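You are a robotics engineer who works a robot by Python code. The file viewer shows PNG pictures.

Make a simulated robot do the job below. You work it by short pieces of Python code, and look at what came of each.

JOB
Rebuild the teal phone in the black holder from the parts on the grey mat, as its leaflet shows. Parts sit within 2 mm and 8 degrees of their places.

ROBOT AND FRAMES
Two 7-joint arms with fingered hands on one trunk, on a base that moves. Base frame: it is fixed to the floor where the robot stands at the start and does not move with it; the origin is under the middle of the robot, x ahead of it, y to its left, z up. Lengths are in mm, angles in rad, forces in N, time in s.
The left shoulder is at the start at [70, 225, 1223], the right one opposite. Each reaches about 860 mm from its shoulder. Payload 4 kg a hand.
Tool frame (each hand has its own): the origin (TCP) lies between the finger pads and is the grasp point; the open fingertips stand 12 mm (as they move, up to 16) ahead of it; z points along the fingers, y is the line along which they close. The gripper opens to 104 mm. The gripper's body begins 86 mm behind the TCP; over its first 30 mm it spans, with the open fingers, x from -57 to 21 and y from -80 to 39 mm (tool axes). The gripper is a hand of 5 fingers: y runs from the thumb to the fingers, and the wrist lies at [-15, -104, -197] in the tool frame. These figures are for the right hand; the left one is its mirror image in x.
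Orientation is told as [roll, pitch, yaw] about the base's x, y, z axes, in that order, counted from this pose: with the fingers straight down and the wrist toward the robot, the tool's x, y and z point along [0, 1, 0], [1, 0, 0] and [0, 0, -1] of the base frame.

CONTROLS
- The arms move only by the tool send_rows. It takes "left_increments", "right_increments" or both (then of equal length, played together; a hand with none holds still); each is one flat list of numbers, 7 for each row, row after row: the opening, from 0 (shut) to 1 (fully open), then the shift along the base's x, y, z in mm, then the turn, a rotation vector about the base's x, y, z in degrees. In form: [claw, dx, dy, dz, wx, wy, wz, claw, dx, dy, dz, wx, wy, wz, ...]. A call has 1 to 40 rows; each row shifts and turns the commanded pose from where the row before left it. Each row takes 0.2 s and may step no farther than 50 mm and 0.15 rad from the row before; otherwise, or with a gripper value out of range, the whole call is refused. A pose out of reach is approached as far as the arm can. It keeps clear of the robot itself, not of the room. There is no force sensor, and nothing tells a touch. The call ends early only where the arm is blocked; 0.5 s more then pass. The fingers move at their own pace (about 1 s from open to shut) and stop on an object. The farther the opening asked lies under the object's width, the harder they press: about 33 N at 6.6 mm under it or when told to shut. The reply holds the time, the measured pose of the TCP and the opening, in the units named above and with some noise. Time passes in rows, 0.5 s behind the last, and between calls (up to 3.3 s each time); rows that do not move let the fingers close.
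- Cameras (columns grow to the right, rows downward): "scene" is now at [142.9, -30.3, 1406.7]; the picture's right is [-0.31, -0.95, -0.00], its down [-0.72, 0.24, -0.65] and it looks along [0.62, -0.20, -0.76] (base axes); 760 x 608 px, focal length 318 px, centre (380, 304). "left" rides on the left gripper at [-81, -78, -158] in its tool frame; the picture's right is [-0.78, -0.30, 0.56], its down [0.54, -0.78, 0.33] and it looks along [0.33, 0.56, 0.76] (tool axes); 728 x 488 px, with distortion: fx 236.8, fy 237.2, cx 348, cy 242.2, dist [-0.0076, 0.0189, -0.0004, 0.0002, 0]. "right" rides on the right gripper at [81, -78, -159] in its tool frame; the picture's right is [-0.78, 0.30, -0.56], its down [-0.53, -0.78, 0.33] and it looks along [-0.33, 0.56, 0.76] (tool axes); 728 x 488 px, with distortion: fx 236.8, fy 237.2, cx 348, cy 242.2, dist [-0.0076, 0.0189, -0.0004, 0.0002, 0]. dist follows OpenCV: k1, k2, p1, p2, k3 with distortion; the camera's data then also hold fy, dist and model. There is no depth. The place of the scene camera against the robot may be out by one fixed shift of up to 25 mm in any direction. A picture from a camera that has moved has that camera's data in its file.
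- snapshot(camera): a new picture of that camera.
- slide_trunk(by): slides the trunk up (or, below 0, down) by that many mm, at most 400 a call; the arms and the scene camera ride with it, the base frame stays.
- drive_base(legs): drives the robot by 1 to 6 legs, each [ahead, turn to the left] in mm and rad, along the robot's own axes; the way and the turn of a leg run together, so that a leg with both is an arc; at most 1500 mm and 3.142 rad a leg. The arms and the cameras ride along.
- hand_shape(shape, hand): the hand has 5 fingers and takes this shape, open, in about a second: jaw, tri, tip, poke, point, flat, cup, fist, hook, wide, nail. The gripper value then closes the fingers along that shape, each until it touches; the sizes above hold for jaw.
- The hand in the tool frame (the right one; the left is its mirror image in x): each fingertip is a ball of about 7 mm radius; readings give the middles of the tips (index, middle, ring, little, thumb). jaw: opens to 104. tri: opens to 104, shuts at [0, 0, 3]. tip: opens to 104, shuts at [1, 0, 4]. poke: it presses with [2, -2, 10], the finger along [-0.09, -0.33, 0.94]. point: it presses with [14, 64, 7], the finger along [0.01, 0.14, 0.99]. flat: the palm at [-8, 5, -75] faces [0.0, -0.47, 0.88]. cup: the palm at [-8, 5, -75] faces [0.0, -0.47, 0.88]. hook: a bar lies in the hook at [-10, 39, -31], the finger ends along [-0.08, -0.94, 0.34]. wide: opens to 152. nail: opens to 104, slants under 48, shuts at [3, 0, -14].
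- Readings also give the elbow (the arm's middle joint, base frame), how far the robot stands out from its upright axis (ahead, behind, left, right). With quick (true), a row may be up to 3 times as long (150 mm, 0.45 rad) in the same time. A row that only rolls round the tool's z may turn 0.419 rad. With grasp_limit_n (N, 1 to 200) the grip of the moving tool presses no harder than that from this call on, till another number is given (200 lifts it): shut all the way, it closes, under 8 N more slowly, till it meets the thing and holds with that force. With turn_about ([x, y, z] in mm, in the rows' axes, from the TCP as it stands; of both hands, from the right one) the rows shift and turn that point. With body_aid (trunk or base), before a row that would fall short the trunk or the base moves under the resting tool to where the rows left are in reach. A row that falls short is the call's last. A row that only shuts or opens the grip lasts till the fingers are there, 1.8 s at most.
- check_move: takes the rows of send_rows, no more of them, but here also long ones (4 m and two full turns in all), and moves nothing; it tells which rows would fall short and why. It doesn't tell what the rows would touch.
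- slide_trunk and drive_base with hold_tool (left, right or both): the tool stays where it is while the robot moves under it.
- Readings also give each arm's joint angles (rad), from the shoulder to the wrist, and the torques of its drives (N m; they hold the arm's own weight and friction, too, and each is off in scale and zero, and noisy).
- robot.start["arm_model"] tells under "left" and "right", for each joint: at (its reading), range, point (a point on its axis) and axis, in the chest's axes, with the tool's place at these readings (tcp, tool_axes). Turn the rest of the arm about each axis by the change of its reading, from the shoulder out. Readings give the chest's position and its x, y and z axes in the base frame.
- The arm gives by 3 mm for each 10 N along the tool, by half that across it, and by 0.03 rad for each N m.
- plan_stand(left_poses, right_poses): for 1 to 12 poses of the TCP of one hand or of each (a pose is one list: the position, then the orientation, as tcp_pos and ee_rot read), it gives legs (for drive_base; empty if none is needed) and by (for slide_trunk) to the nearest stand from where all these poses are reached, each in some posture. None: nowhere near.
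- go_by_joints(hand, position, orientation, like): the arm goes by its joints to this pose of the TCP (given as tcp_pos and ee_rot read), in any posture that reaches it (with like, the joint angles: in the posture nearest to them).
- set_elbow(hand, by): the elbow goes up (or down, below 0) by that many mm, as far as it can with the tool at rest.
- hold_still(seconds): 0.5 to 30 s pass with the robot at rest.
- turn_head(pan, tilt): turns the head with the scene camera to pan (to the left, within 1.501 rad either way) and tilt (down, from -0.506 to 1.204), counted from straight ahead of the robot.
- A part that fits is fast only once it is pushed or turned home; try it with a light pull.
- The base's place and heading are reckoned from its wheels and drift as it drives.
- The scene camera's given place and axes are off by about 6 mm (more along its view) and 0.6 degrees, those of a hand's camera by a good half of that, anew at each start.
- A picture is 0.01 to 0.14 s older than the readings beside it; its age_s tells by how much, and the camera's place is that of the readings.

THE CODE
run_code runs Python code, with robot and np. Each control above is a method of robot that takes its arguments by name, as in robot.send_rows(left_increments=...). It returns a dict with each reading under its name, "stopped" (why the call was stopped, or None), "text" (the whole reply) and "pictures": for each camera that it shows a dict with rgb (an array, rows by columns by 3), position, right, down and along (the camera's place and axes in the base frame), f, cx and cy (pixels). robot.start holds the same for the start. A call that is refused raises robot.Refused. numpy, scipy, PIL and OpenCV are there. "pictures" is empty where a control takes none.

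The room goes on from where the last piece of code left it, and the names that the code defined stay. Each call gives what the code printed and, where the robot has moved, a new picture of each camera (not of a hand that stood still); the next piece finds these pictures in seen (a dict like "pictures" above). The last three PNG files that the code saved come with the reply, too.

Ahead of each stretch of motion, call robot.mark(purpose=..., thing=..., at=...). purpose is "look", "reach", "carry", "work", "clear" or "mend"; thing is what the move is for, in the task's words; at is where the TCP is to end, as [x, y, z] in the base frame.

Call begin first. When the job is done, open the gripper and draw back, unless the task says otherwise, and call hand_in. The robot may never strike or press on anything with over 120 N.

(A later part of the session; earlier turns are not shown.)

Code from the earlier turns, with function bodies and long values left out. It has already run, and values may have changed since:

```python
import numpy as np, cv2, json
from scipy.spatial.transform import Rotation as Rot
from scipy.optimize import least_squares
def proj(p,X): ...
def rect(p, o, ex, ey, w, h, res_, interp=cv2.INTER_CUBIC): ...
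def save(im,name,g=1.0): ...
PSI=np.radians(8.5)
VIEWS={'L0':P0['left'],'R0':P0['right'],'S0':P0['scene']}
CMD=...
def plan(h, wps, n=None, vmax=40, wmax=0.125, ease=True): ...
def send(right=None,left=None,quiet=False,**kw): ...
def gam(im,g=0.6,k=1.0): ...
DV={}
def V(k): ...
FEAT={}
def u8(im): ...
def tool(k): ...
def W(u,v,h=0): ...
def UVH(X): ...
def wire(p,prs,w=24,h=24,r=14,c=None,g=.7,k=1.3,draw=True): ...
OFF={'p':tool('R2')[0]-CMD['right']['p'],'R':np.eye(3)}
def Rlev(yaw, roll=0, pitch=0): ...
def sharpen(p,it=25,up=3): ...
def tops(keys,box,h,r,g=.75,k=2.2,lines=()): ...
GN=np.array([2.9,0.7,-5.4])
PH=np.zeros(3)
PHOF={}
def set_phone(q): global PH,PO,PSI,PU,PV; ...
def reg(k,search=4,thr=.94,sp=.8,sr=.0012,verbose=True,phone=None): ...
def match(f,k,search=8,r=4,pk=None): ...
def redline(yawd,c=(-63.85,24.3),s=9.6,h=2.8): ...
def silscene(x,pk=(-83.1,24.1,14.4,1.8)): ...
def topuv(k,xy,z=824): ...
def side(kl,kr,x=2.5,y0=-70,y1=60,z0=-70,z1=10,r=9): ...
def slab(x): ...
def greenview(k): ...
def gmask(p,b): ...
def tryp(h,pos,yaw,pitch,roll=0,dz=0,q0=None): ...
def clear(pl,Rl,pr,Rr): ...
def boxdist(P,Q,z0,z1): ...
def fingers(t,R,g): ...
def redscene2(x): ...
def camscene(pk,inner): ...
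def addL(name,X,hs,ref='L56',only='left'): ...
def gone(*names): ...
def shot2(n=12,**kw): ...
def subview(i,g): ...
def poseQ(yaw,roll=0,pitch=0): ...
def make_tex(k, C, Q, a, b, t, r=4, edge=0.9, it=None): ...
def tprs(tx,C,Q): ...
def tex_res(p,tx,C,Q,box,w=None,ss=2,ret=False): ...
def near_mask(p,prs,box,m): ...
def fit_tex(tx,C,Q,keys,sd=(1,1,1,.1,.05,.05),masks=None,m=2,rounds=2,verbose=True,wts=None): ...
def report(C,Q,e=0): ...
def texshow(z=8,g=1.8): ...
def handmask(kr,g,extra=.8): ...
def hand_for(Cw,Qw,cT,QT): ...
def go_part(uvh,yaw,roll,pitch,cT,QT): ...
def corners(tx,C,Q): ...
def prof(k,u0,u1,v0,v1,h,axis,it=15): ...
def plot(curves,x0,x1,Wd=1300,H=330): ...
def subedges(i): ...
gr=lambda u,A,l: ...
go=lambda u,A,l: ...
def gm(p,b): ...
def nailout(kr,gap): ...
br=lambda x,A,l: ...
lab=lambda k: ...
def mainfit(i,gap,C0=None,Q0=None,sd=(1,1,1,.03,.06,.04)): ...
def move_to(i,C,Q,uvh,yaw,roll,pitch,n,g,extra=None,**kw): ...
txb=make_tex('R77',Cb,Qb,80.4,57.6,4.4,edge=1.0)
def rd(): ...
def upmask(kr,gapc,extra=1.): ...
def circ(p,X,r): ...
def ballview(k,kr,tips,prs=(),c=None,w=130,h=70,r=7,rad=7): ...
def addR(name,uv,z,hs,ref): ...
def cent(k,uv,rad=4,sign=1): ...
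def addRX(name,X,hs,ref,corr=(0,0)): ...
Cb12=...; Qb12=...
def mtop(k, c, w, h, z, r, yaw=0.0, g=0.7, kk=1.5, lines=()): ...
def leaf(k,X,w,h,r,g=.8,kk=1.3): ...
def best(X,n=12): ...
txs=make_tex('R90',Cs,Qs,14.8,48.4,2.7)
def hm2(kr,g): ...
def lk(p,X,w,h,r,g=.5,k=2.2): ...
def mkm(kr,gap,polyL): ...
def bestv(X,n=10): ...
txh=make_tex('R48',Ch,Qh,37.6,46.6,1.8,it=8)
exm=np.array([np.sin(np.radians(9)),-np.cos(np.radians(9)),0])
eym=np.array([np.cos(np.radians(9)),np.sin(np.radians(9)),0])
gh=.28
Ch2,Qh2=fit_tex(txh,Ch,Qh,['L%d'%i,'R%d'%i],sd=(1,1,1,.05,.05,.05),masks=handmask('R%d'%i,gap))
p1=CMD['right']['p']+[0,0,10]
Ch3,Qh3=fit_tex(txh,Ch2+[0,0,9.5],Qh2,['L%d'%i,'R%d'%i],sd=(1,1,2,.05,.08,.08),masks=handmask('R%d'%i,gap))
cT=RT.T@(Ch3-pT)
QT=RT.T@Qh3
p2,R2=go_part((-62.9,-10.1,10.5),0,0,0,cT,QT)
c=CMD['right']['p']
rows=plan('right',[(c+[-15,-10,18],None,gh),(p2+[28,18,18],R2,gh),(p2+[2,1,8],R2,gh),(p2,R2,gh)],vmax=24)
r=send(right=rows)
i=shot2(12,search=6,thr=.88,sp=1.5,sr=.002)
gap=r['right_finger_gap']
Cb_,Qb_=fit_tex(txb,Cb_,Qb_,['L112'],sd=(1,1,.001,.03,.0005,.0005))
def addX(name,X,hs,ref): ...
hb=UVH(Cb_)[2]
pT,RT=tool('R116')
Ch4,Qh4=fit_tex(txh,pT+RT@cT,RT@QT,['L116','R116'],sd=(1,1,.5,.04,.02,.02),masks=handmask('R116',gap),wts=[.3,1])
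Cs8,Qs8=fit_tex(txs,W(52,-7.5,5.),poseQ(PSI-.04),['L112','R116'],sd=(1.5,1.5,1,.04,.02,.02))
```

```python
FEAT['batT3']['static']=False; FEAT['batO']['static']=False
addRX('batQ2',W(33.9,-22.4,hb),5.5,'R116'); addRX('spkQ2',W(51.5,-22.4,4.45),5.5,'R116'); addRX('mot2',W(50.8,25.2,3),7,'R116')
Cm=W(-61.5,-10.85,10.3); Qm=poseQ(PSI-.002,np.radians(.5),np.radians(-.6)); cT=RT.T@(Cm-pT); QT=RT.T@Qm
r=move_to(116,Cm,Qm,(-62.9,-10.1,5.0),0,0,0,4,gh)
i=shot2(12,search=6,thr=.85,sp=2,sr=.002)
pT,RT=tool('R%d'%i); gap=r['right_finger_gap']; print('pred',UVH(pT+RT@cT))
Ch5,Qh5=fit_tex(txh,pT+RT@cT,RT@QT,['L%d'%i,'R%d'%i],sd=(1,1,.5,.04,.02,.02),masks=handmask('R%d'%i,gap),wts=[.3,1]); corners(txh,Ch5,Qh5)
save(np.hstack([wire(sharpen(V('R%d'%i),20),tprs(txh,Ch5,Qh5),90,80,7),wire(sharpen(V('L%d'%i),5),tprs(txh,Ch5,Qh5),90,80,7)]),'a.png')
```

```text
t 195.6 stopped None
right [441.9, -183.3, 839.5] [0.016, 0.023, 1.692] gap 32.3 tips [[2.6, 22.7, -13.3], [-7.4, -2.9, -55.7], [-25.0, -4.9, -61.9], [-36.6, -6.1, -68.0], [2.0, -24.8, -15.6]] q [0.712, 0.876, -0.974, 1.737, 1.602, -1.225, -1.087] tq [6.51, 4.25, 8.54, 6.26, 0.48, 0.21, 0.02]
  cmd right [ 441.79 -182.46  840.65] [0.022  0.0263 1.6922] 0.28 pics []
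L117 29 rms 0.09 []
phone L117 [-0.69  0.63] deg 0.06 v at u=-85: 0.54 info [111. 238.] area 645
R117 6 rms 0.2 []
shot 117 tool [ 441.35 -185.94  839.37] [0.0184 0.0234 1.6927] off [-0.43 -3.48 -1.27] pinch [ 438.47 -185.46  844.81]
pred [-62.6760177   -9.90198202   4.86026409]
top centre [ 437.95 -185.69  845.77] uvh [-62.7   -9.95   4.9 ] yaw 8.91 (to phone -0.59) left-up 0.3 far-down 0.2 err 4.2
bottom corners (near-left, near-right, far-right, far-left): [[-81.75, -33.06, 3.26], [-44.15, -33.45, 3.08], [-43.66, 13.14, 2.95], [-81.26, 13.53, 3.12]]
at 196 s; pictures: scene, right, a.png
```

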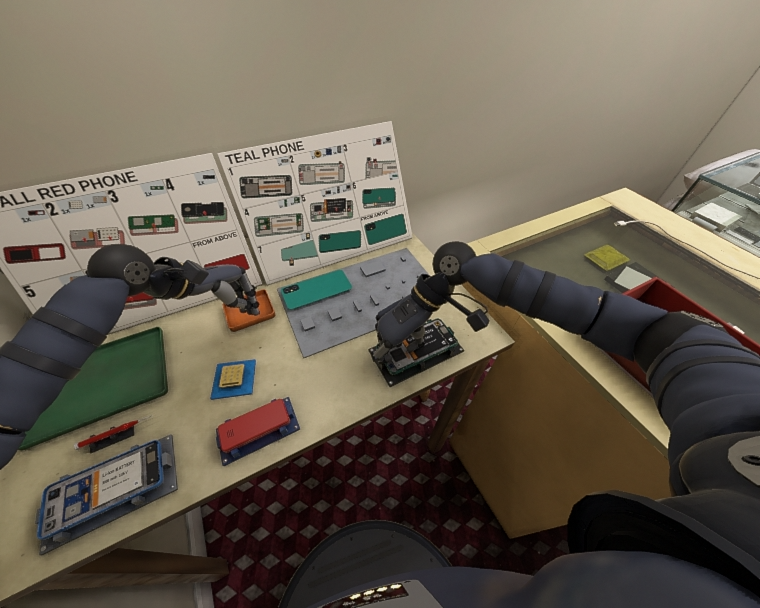

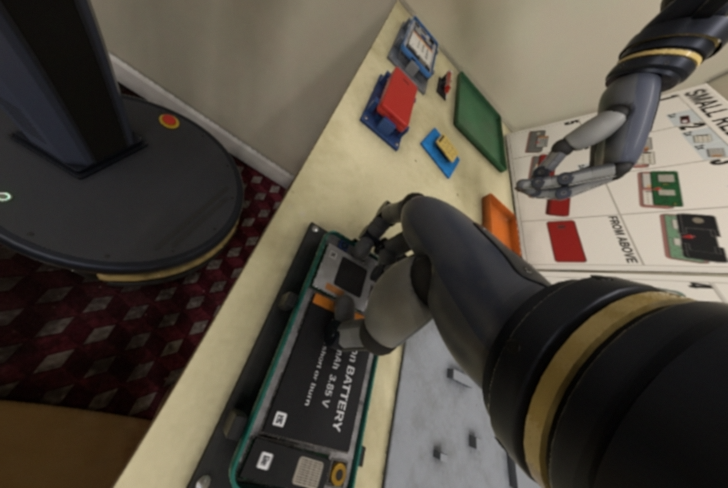

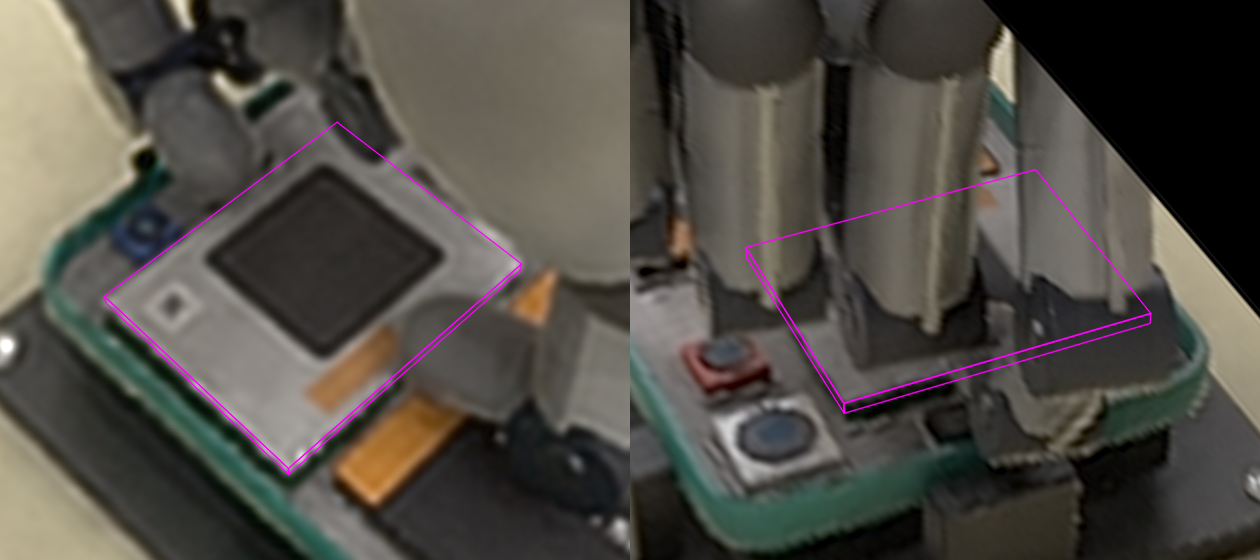

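```python
d=PU*-0.15+PV*-0.1+[0,0,-.5]; gq=.2
rows=[[gh,*d,0,0,0],[.315,0,0,0,0,0,0],[.347,0,0,.3,0,0,0],[.38,0,0,1.4,0,0,0],[.38,0,0,2,0,0,0],[.29,0,0,.3,0,0,0],[gq,0,0,0,0,0,0]]
r=send(right=rows)
i=shot2(12,search=6,thr=.85,sp=2,sr=.002)
pT,RT=tool('R%d'%i); gap=r['right_finger_gap']; print('pinch',UVH(pT+RT@GN))
Ch6,Qh6=fit_tex(txh,W(-62.8,-10,4.5),Qh5,['L%d'%i,'R%d'%i],sd=(1,1,1,.04,.02,.02),masks=handmask('R%d'%i,gap),wts=[.5,1]); corners(txh,Ch6,Qh6)
save(np.hstack([wire(sharpen(V('R%d'%i),20),tprs(txh,Ch6,Qh6),90,80,7),wire(sharpen(V('L%d'%i),5),tprs(txh,Ch6,Qh6),90,80,7)]),'a.png')
```

```text
t 198.7 stopped None
right [443.1, -184.0, 843.8] [0.019, 0.029, 1.692] gap 21.6 tips [[2.4, 18.2, -13.8], [-8.5, -4.3, -46.6], [-25.3, -6.8, -56.0], [-36.1, -9.4, -61.3], [2.0, -17.7, -14.5]] q [0.721, 0.874, -0.974, 1.74, 1.599, -1.237, -1.073] tq [7.16, 4.46, 8.76, 5.83, 0.54, 0.09, 0.0]
  cmd right [ 441.66 -182.33  844.15] [0.022  0.0263 1.6922] 0.2 pics []
L118 30 rms 0.07 []
phone L118 [-0.77  0.6 ] deg 0.03 v at u=-85: 0.55 info [114. 264.] area 698
R118 6 rms 0.18 []
shot 118 tool [ 441.85 -185.72  842.85] [0.0219 0.0302 1.6937] off [ 0.19 -3.4  -1.3 ] pinch [ 438.98 -185.2   848.29]
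pinch [-62.92319185  -8.85573457   7.42321436]
top centre [ 437.7  -185.41  845.22] uvh [-62.93 -10.16   4.36] yaw 9.43 (to phone -0.05) left-up 1.9 far-down 1.2 err 5.8
bottom corners (near-left, near-right, far-right, far-left): [[-81.8, -33.46, 3.69], [-44.22, -33.52, 2.43], [-44.18, 13.07, 1.43], [-81.76, 13.13, 2.69]]
at 199 s; pictures: scene, right, a.png
```

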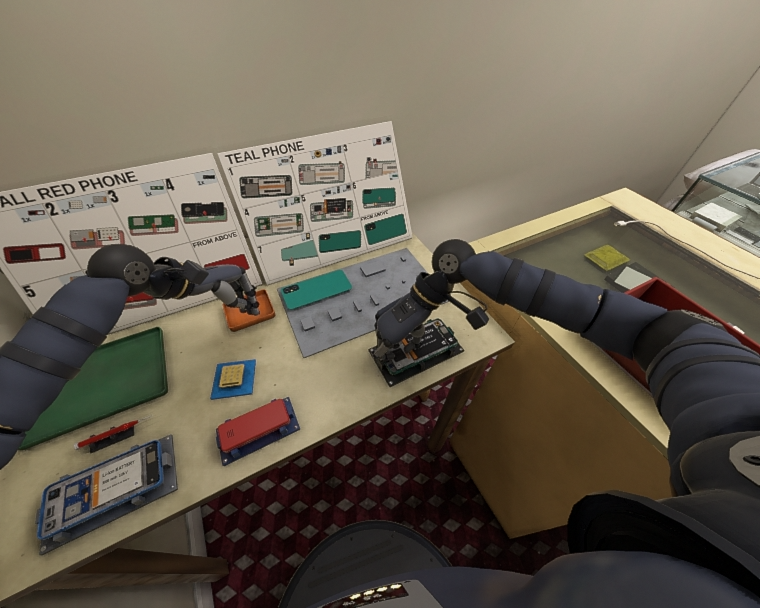

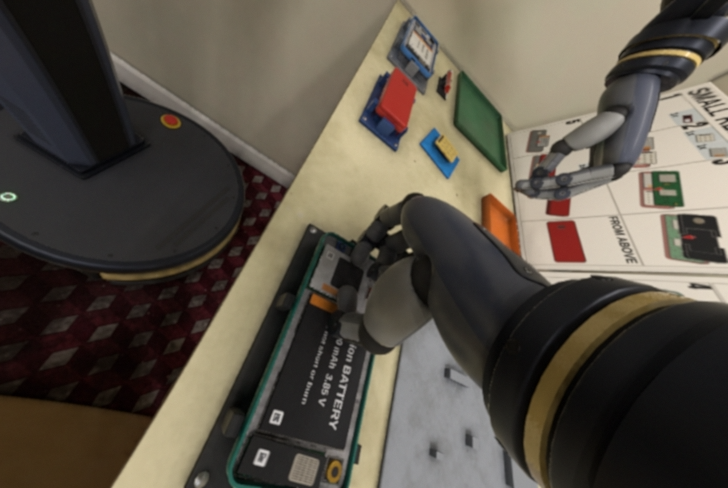

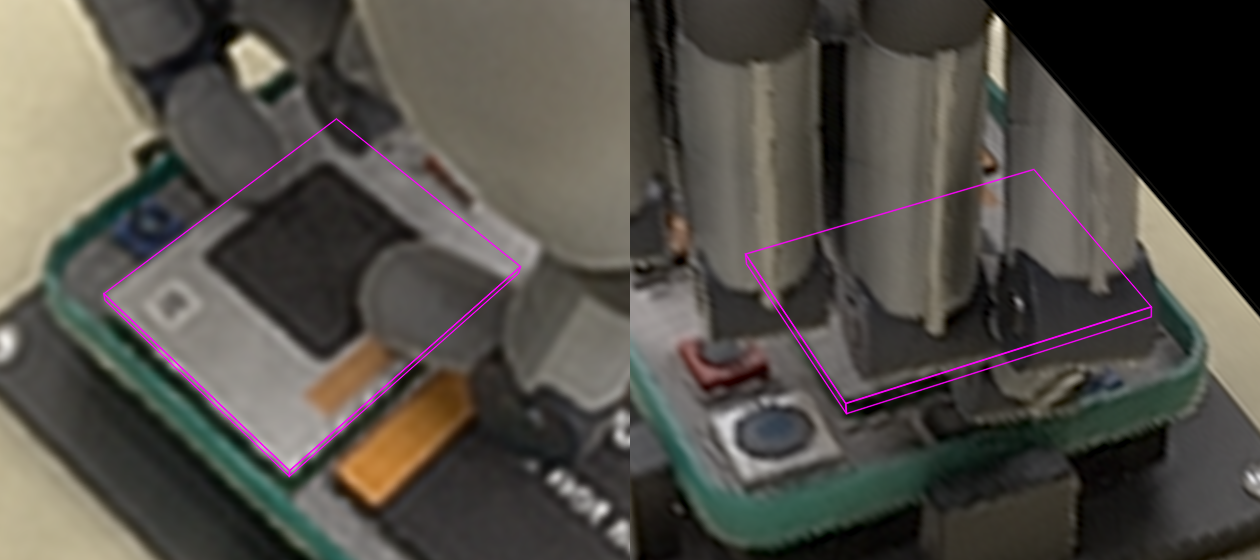

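```python
Rp=Rlev(1.6922); c=CMD['right']['p']; piv=CMD['right']['R']@GN
p1=c+piv-Rp@GN+PV*-1.0+[0,0,-2.6]
robot.mark(purpose='work', thing='shield', at=[float(x) for x in p1+[0,0,-5.2]])
rows=np.vstack([plan('right',[(p1,Rp,gq)],n=2),[[gq,0,0,-2,0,0,0],[gq,0,0,-1.8,0,0,0],[gq,0,0,-1.4,0,0,0],[gq,0,0,0,0,0,0]]])
r=send(right=rows)
i=shot2(12,search=6,thr=.85,sp=2,sr=.002)
pT,RT=tool('R%d'%i); gap=r['right_finger_gap']; print('pinch',UVH(pT+RT@GN))
Ch7,Qh7=fit_tex(txh,W(-62.8,-10,3.8),Qh5,['L%d'%i,'R%d'%i],sd=(1,1,1,.04,.02,.02),masks=handmask('R%d'%i,gap),wts=[.5,1]); corners(txh,Ch7,Qh7)
save(np.hstack([wire(sharpen(V('R%d'%i),20),tprs(txh,Ch7,Qh7),90,80,7),wire(sharpen(V('L%d'%i),5),tprs(txh,Ch7,Qh7),90,80,7)]),'a.png')
Cc=np.array([683,-66,831.]); bv=bestv(Cc,14); print(bv)
save(np.vstack([np.hstack([mtop(b[2],Cc,180,95,831.,4,np.radians(9)) for b in bv[j:j+2]]) for j in(0,2,4)]),'b.png')
```

```text
t 200.2 stopped None
right [440.9, -181.8, 840.4] [-0.003, 0.0, 1.691] gap 20.7 tips [[3.0, 17.3, -13.7], [-9.0, -4.0, -46.8], [-25.3, -6.8, -56.0], [-36.1, -9.4, -61.3], [2.0, -17.7, -14.5]] q [0.691, 0.885, -0.96, 1.742, 1.614, -1.203, -1.114] tq [5.18, 4.76, 6.3, 3.85, -0.15, 0.14, -0.12]
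  cmd right [ 440.78 -182.33  836.39] [-0.      0.      1.6922] 0.2 pics []
L119 30 rms 0.08 []
phone L119 [-0.77  0.63] deg 0.05 v at u=-85: 0.56 info [119. 284.] area 729
R119 5 rms 0.2 []
shot 119 tool [ 440.6  -184.86  839.14] [-3.4000e-03  6.0000e-04  1.6923e+00] off [-0.18 -2.53  2.74] pinch [ 437.62 -184.52  844.52]
pinch [-63.82671472 -10.09594615   3.6620826 ]
top centre [ 436.03 -188.22  848.52] uvh [-60.44 -12.28   7.66] yaw 8.63 (to phone -0.86) left-up -0.3 far-down -0.9 err 5.4
bottom corners (near-left, near-right, far-right, far-left): [[-79.58, -35.26, 5.42], [-41.98, -35.83, 5.59], [-41.28, 10.76, 6.29], [-78.88, 11.33, 6.12]]
[(1.52, 2.49, 'R87'), (1.51, 2.48, 'R89'), (1.48, 2.41, 'R86'), (1.45, 2.34, 'R88'), (1.42, 2.25, 'R85'), (1.4, 2.21, 'R90'), (1.0, 2.57, 'R38'), (1.0, 2.55, 'R39'), (0.98, 1.52, 'R63'), (0.98, 1.51, 'R64'), (0.96, 1.44, 'R65'), (0.96, 1.42, 'R62'), (0.95, 1.4, 'R56'), (0.9, 1.77, 'R48')]
at 200 s; pictures: scene, right, a.png, b.png
```

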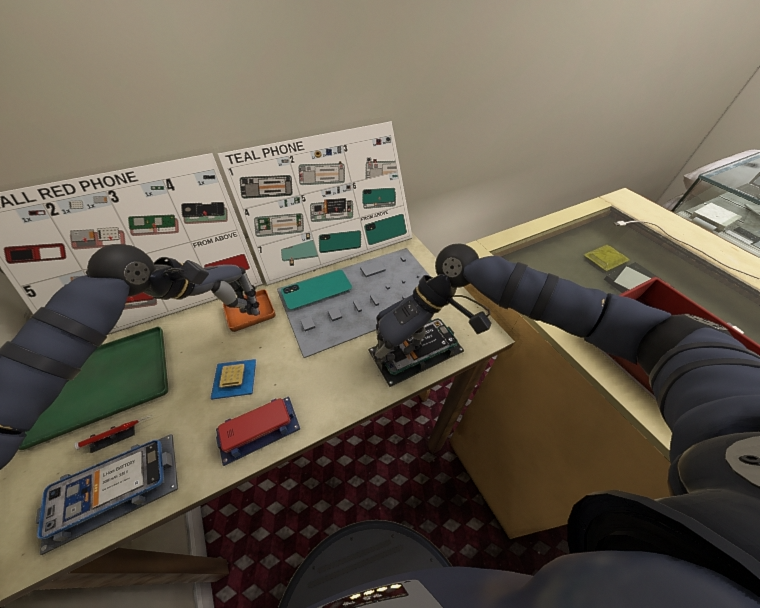

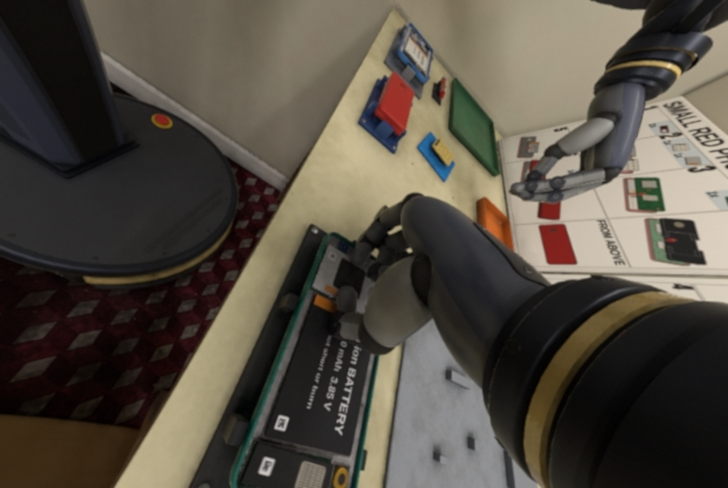

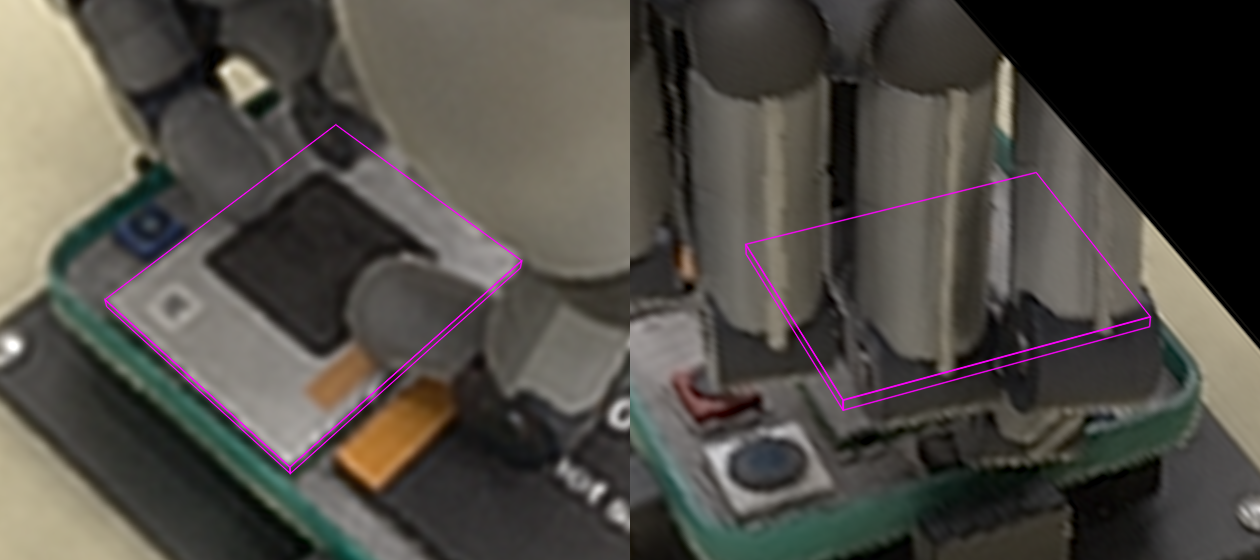

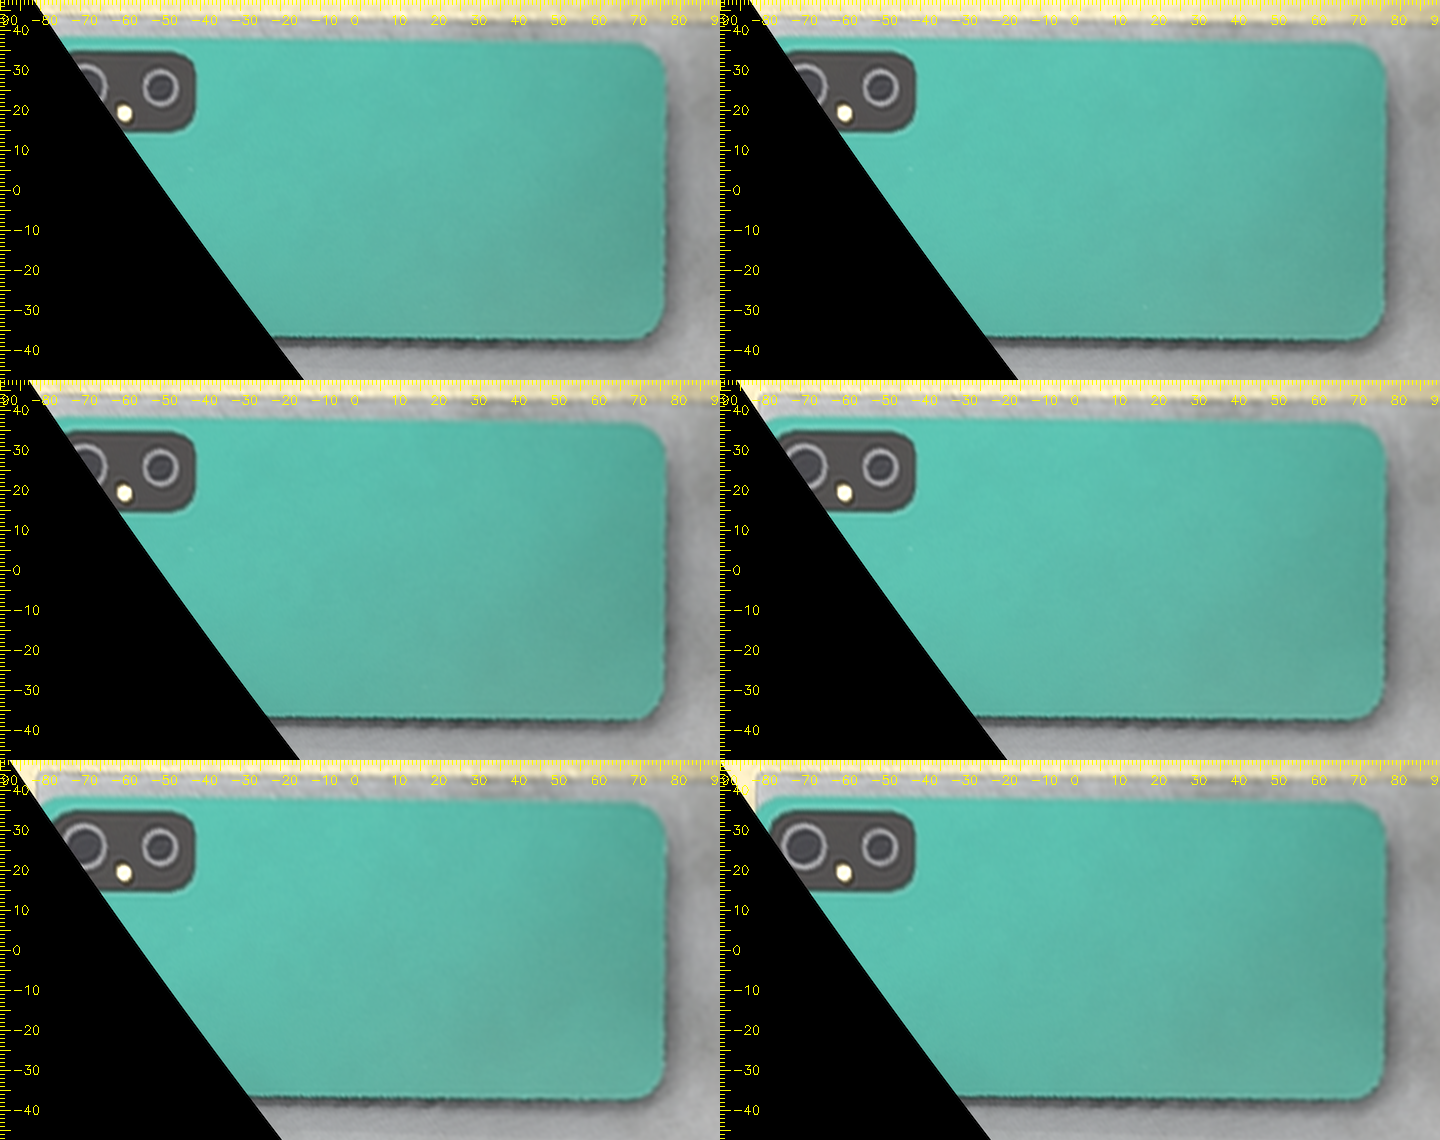

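```python
save(np.vstack([mtop(k,Cc,180,95,831.,6.5,np.radians(9)) for k in('L107','R63')]),'a.png')
im1,_,_=lk(sharpen(V('L107'),6),np.array([672,10,828]),90,40,12,.7,1.3); im2,_,_=lk(sharpen(V('R92'),20),np.array([690,-142,828]),90,40,12,.7,1.3); im3,_,_=lk(sharpen(V('R48'),10),np.array([648,-70,828]),90,40,12,.7,1.3)
save(np.vstack([im1,im2,im3]),'b.png')
```

```text
at 200 s; pictures: a.png, b.png
```

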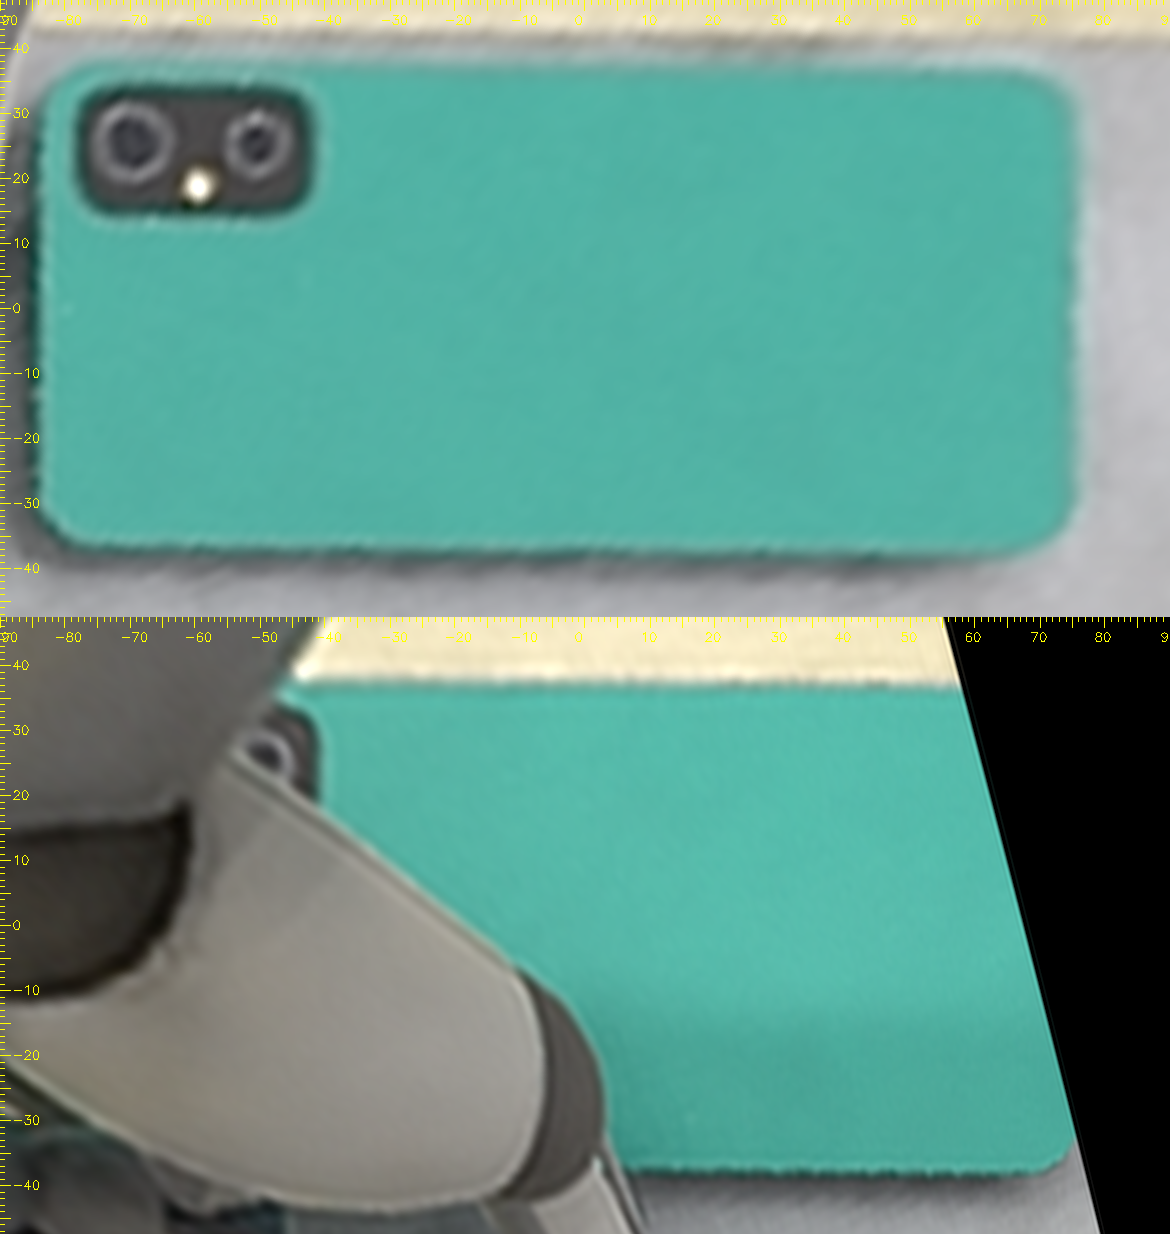

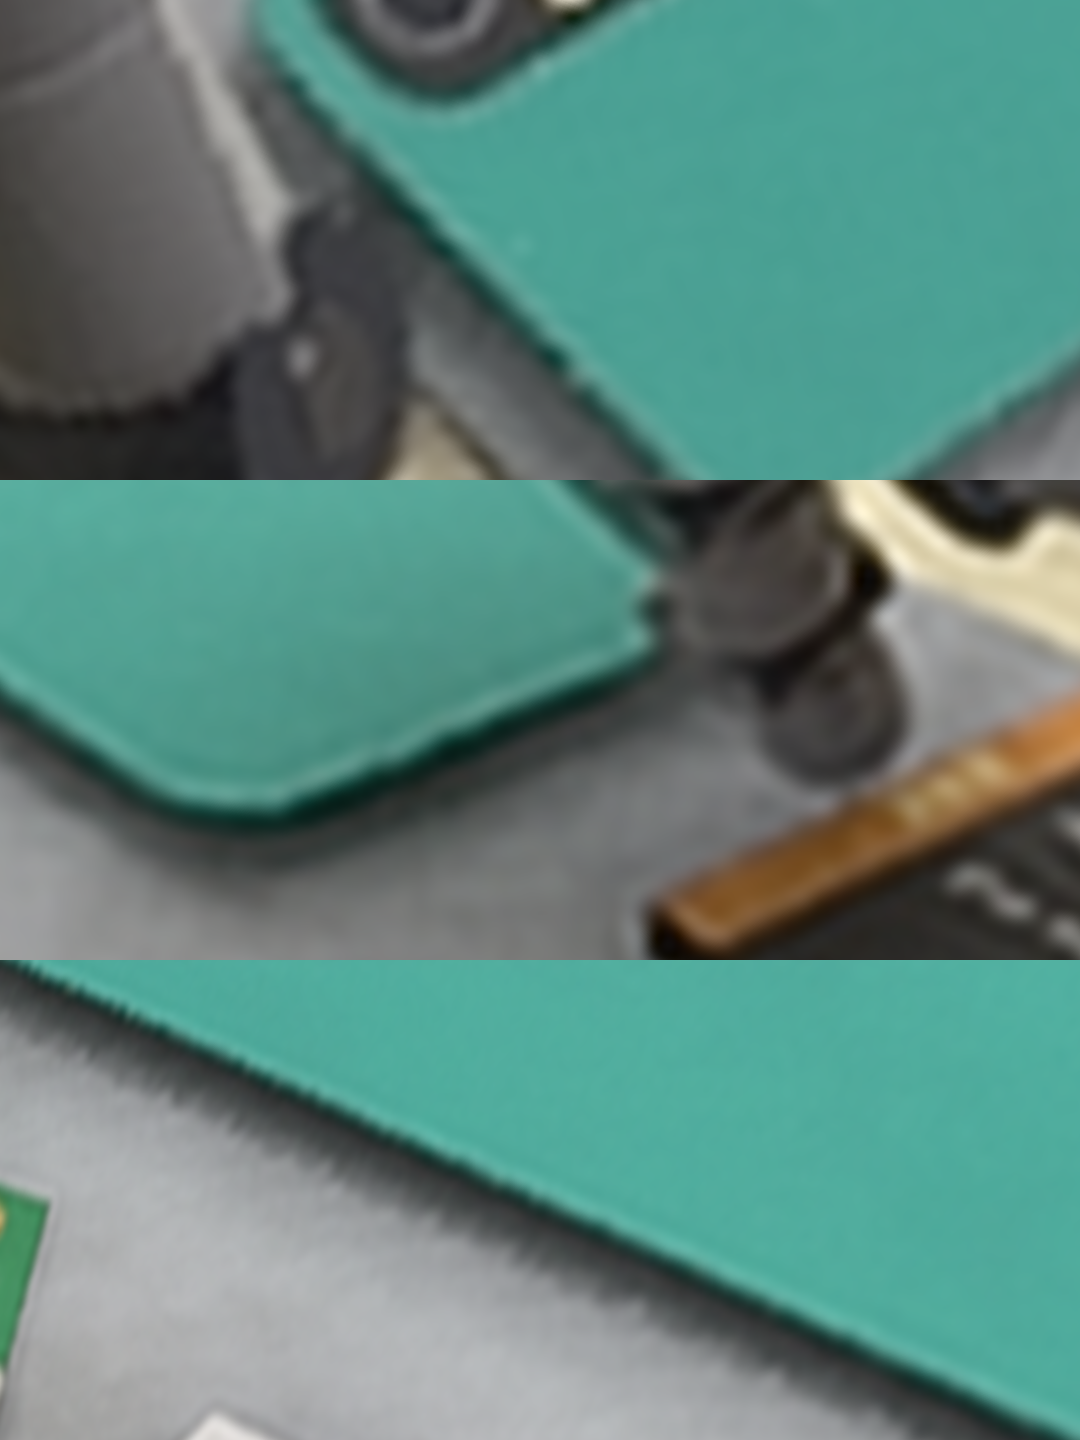

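```python
def rrect(a,b,rad,n=4):
    o=[]
    for k,(sx,sy) in enumerate(((-1,-1),(1,-1),(1,1),(-1,1))):
        for t in np.linspace(0,np.pi/2,n): an=np.pi+k*np.pi/2+t; o.append([sx*(a/2-rad)+rad*np.cos(an),sy*(b/2-rad)+rad*np.sin(an)])
    return np.array(o)
_tprs0=globals().get('_tprs0',tprs)
def tprs(tx,C,Q):
    if 'rad' not in tx: return _tprs0(tx,C,Q)
    o=rrect(tx['a'],tx['b'],tx['rad']); B=np.c_[o[:,1],-o[:,0],np.zeros(len(o))]
    return [(np.array(C)+(B+[0,0,-tx['t']])@Q.T,np.array(C)+B@Q.T,True)]
Cc=np.array([683,-66,831.])+exm*-3.4+eym*.1; Qc=poseQ(np.radians(8.55))
txc=make_tex('R90',Cc,Qc,159.6,74.6,1.4,r=3,it=8); T=txc['T']; teal=np.median(T[80:160,200:350].reshape(-1,3),0)
isl=T[6:76,12:130].copy(); bad=isl.sum(2)<20; isl[bad]=teal; dark=cv2.GaussianBlur(((isl[...,1]-isl[...,0])<25).astype(np.float32),(0,0),2)
T2=np.ones_like(T)*teal; mk_=cv2.dilate((dark>.5).astype(np.uint8),np.ones((5,5)))[...,None]; T2[6:76,12:130]=isl*mk_+teal*(1-mk_); txc['T']=T2.astype(np.float32); txc['rad']=9.
save(cv2.resize(u8(gam(T2,.8,1.3)),None,fx=2,fy=2),'b.png')
def covmask(extra=None):
    def mk(p,b):
        w=(p['rgb'][b[1]:b[3],b[0]:b[2]].sum(2)>-1).astype(float)
        return w if extra is None else w*extra(p,b)
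    return mk
import time; t0=time.time()
for t_ in(1.0,1.6):
    txc['t']=t_; C_,Q_=fit_tex(txc,Cc,Qc,['L107','R90'],sd=(1,1,1,.02,.01,.01),rounds=1)
print(time.time()-t0)
save(texshow(2),'a.png')
```

```text
top centre [683.94 -62.36 829.87] uvh [-143.68  253.    -10.99] yaw 9.55 (to phone 0.05) left-up 0.8 far-down 0.9 err 5.7
top centre [683.76 -62.36 829.98] uvh [-143.71  252.82  -10.88] yaw 9.39 (to phone -0.11) left-up 0.7 far-down 0.8 err 5.8
203.80348467826843
at 200 s; pictures: b.png, a.png
```

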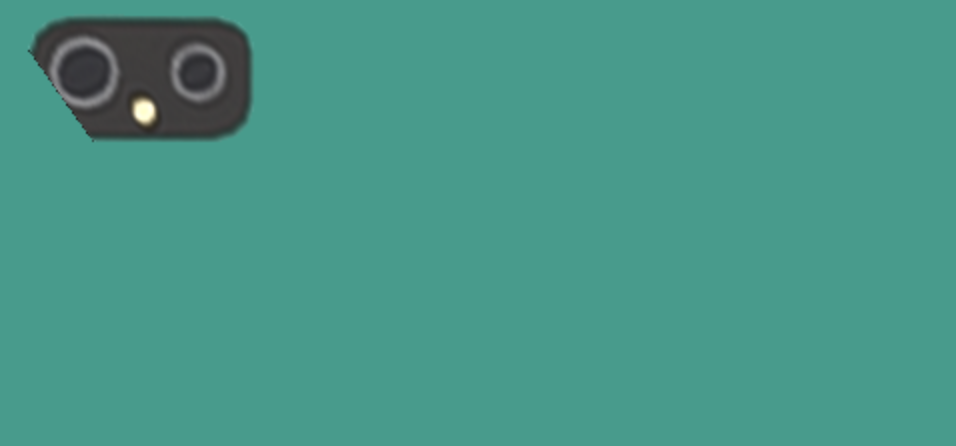

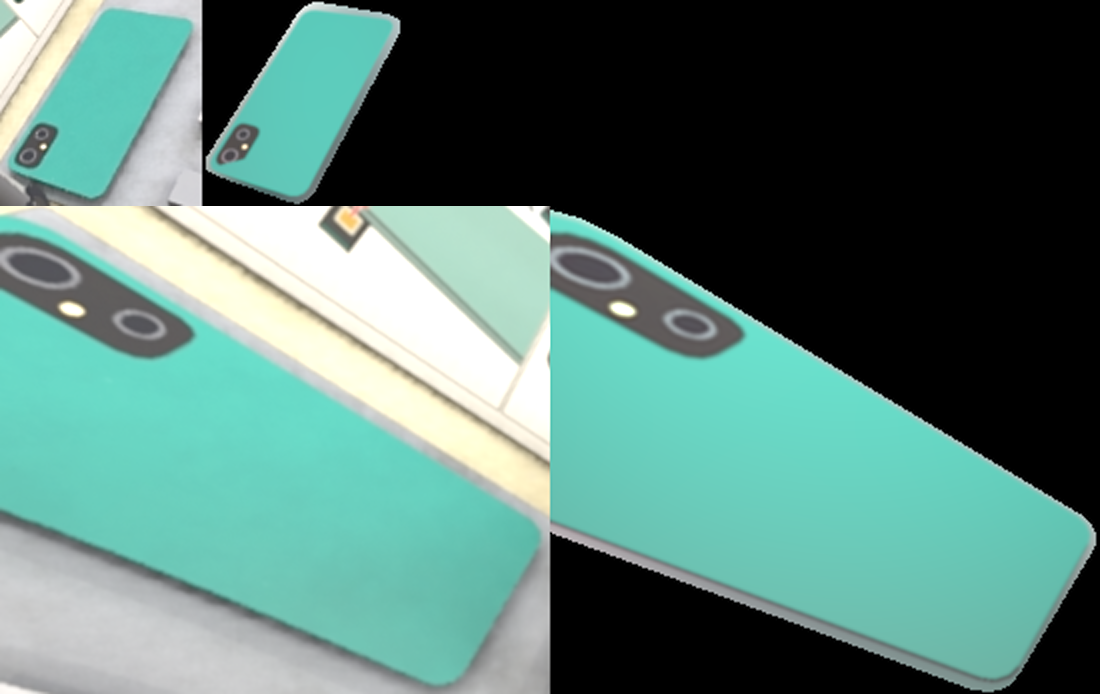

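```python
from scipy.ndimage import map_coordinates
def cov_edges(k,C,Q,a=159.6,b=74.6,mask=None,L=4.,sides='NFLR',minc=35,step=4):
    p=V(k); I=p['rgb'].astype(np.float32); Tn=I[...,1]-I[...,0]; H,Wd=Tn.shape; out=[]; s=np.arange(-L,L+.01,.1)
    for nm,nv,tv,half,ext in(('N',-Q[:,0],Q[:,1],b/2,a/2),('F',Q[:,0],Q[:,1],b/2,a/2),('L',Q[:,1],Q[:,0],a/2,b/2),('R',-Q[:,1],Q[:,0],a/2,b/2)):
        if nm not in sides: continue
        for t in np.arange(-ext+13,ext-12.9,step):
            prof_=0; ok=True
            for dt in(-1.5,-.5,.5,1.5):
                X=C+nv*(half+s[:,None])+tv*(t+dt)
                if ((X-p['position'])@p['along']).min()<30: ok=False; break
                uv=proj(p,X)
                if uv.min()<2 or uv[:,0].max()>Wd-3 or uv[:,1].max()>H-3: ok=False; break
                prof_=prof_+map_coordinates(Tn,[uv[:,1],uv[:,0]],order=1)/4
            if not ok: continue
            hi=prof_[:8].mean(); lo=prof_[-8:].mean()
            if hi-lo<minc or lo>.3*hi or np.abs(prof_[:12]-hi).max()>.12*hi: continue
            f=np.clip((prof_-lo)/(hi-lo),0,1); j=np.argmax(f<.5); e=s[j-1]+.1*(f[j-1]-.5)/(f[j-1]-f[j]+1e-9)
            X=C+nv*(half+e)+tv*t
            if mask is not None:
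                uv=proj(p,X)[0]; bx=np.array([int(uv[0])-2,int(uv[1])-2,int(uv[0])+3,int(uv[1])+3])
                if mask(p,bx).min()<.99: continue
            d=X-p['position']; out.append((nm,p['position'],d/np.linalg.norm(d),k,t))
    return out
def cov_res(O,C,Q,a,b):
    P=np.array([o[1] for o in O]); D=np.array([o[2] for o in O]); n=Q[:,2]; X=(P+D*(((C-P)@n)/(D@n))[:,None]-C)@Q; nm=np.array([o[0] for o in O])
    return np.where(nm=='N',-X[:,0]-b/2,np.where(nm=='F',X[:,0]-b/2,np.where(nm=='L',X[:,1]-a/2,-X[:,1]-a/2)))
def fit_cov(keys,C,Q,sd=(2,2,2,.03,.03,.03),dims=(159.6,74.6),sdim=.001,masks=None,extra=None,verbose=True,**kw):
    sd=np.array(sd,float); C0=np.array(C,float); Q0=Q; d=np.zeros(8)
    po=lambda d:(C0+d[:3]*sd[:3],Q0@Rot.from_rotvec(d[3:6]*sd[[5,4,3]]).as_matrix(),dims[0]+d[6]*sdim,dims[1]+d[7]*sdim)
    for rd in range(2):
        C,Q,a,b=po(d); O=sum([cov_edges(k,C,Q,a,b,mask=masks,**kw) for k in keys],[])
        def f(d):
            C,Q,a,b=po(d); return np.r_[cov_res(O,C,Q,a,b)/.35,d,[] if extra is None else extra(C,Q)]
        d=least_squares(f,d,loss='soft_l1').x
    C,Q,a,b=po(d); e=cov_res(O,C,Q,a,b)
    if verbose:
        report(C,Q,np.sqrt((e**2).mean())); print('dims',round(a,2),round(b,2),{k:{nm:(int(m.sum()),round(float(np.median(e[m])),2)) for nm in'NFLR' for m in[np.array([(o[3]==k)&(o[0]==nm) for o in O])] if m.any()} for k in keys})
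    return C,Q,(a,b)
t0=time.time(); Cc1,Qc1,dm=fit_cov(['L107','L99','R90','R87','R48','R39','R92','R91','R112'],Cc,Qc,sdim=2); print(time.time()-t0)
```

```text
top centre [683.32 -62.41 829.8 ] uvh [-143.73  252.38  -11.07] yaw 8.43 (to phone -1.07) left-up -0.1 far-down 0.1 err 0.2
dims 159.82 75.29 {'L107': {'N': (34, -0.02), 'F': (28, 0.06), 'L': (12, -0.07), 'R': (13, 0.27)}, 'L99': {'N': (34, -0.03), 'F': (28, 0.04), 'L': (12, -0.09), 'R': (13, 0.28)}, 'R90': {'N': (23, -0.15), 'F': (27, 0.1), 'R': (13, -0.11)}, 'R87': {'N': (21, -0.07), 'F': (28, 0.03), 'R': (13, -0.09)}, 'R48': {'N': (33, -0.13), 'F': (28, -0.14), 'R': (13, -0.2)}, 'R39': {'N': (21, -0.16), 'F': (23, -0.02), 'R': (13, -0.25)}, 'R92': {'N': (34, 0.23), 'F': (15, -0.24), 'L': (10, 0.01), 'R': (9, 0.04)}, 'R91': {'N': (34, 0.28), 'F': (13, -0.32), 'L': (10, 0.11), 'R': (12, 0.11)}, 'R112': {'N': (3, -0.15), 'F': (11, 0.21), 'R': (13, 0.07)}}
1.8013544082641602
at 200 s; pictures: none, as the robot has not moved
```

```python
ims=[]
for h in(1.0,-2.0):
    ims.append(np.hstack([tops([k],(-50,0,-55,-28),h,9,.45,2.2) for k in('L102','R100','R116')]))
save(np.vstack(ims),'a.png')
def nside(k,u0,u1,h0,h1,v,r,g=.5,kk=2.2):
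    p=sharpen(V(k),15 if k[0]=='R' else 5); im=u8(gam(np.clip(rect(p,W(u0,v,h1),PU,np.array([0,0,-1.]),u1-u0,h1-h0,r,cv2.INTER_LANCZOS4),0,255),g,kk))
    for u in np.arange(np.ceil(u0),u1):
        x=int(round((u-u0)*r-.5)); cv2.line(im,(x,0),(x,10 if u%5==0 else 4),(255,255,0))
        if u%10==0: cv2.putText(im,str(int(u)),(x-12,24),0,.42,(255,255,0))
    for h in np.arange(np.ceil(h0),h1):
        y=int(round((h1-h)*r-.5)); cv2.line(im,(0,y),(10 if h%5==0 else 4,y),(255,255,0))
        if h%5==0: cv2.putText(im,str(int(h)),(12,y+4),0,.42,(255,255,0))
    cv2.putText(im,k,(40,im.shape[0]-6),0,.5,(255,0,255)); return im
Xs=W(-63,-37.6,0); sc=[]
for k in VIEWS:
    if k not in DV: continue
    p=V(k); c=UVH(p['position'])
    if c[1]>-50 or (Xs-p['position'])@p['along']<30: continue
    uv=proj(p,Xs)[0]
    if not(15<uv[0]<713 and 15<uv[1]<473): continue
    J=np.stack([proj(p,Xs+PU)[0]-uv,proj(p,Xs+[0,0,1])[0]-uv],1); s=np.linalg.svd(J)[1]; sc.append((round(float(s.min()),2),k,c.round().tolist()))
sc.sort(reverse=True); print(sc[:25])
```

```text
[(0.61, 'R8', [-9.0, -79.0, 150.0]), (0.6, 'R9', [-9.0, -79.0, 151.0]), (0.58, 'R7', [-9.0, -79.0, 156.0]), (0.54, 'R95', [84.0, -144.0, 125.0]), (0.44, 'R36', [-168.0, -105.0, 153.0]), (0.44, 'R35', [-168.0, -105.0, 153.0]), (0.43, 'R22', [-152.0, -93.0, 155.0]), (0.42, 'R21', [-151.0, -93.0, 155.0]), (0.42, 'R20', [-152.0, -93.0, 156.0]), (0.41, 'R97', [82.0, -121.0, 147.0]), (0.41, 'R96', [83.0, -120.0, 147.0]), (0.41, 'R44', [-145.0, -78.0, 142.0]), (0.41, 'R43', [-145.0, -77.0, 143.0]), (0.4, 'R37', [-167.0, -94.0, 154.0]), (0.4, 'R32', [-169.0, -99.0, 157.0]), (0.4, 'R24', [-159.0, -87.0, 152.0]), (0.39, 'R33', [-168.0, -98.0, 157.0]), (0.39, 'R31', [-169.0, -99.0, 158.0]), (0.39, 'R30', [-168.0, -98.0, 157.0]), (0.39,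 'R29', [-168.0, -98.0, 158.0]), (0.38, 'R99', [83.0, -115.0, 152.0]), (0.38, 'R98', [83.0, -116.0, 150.0]), (0.38, 'R45', [-145.0, -75.0, 148.0]), (0.38, 'R28', [-168.0, -99.0, 163.0]), (0.38, 'R119', [15.0, -90.0, 158.0])]
at 200 s; pictures: a.png
```

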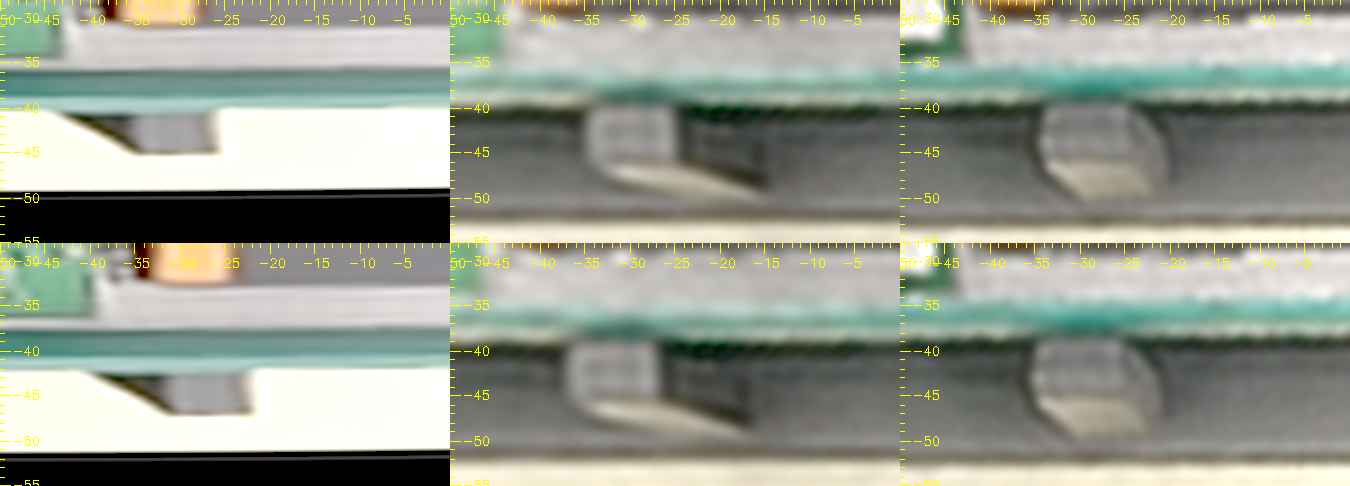

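```python
ph_=PH.copy(); ims=[]
for k in('R8','R7','R95','R36','R22','R119'):
    kl='L'+k[1:]
    if kl in PHOF: set_phone(PHOF[kl])
    else: set_phone(np.zeros(3))
    ims.append(nside(k,-100,-20,-10,8,-37.6,13,.45,2.4))
set_phone(ph_); save(np.vstack(ims),'a.png'); print(list(PHOF.keys())[:12],PH)
```

```text
['L1', 'L11', 'L25', 'L38', 'L40', 'L41', 'L42', 'L43', 'L44', 'L45', 'L46', 'L47'] [-0.76849272  0.62639963  0.0008234 ]
at 200 s; pictures: a.png
```

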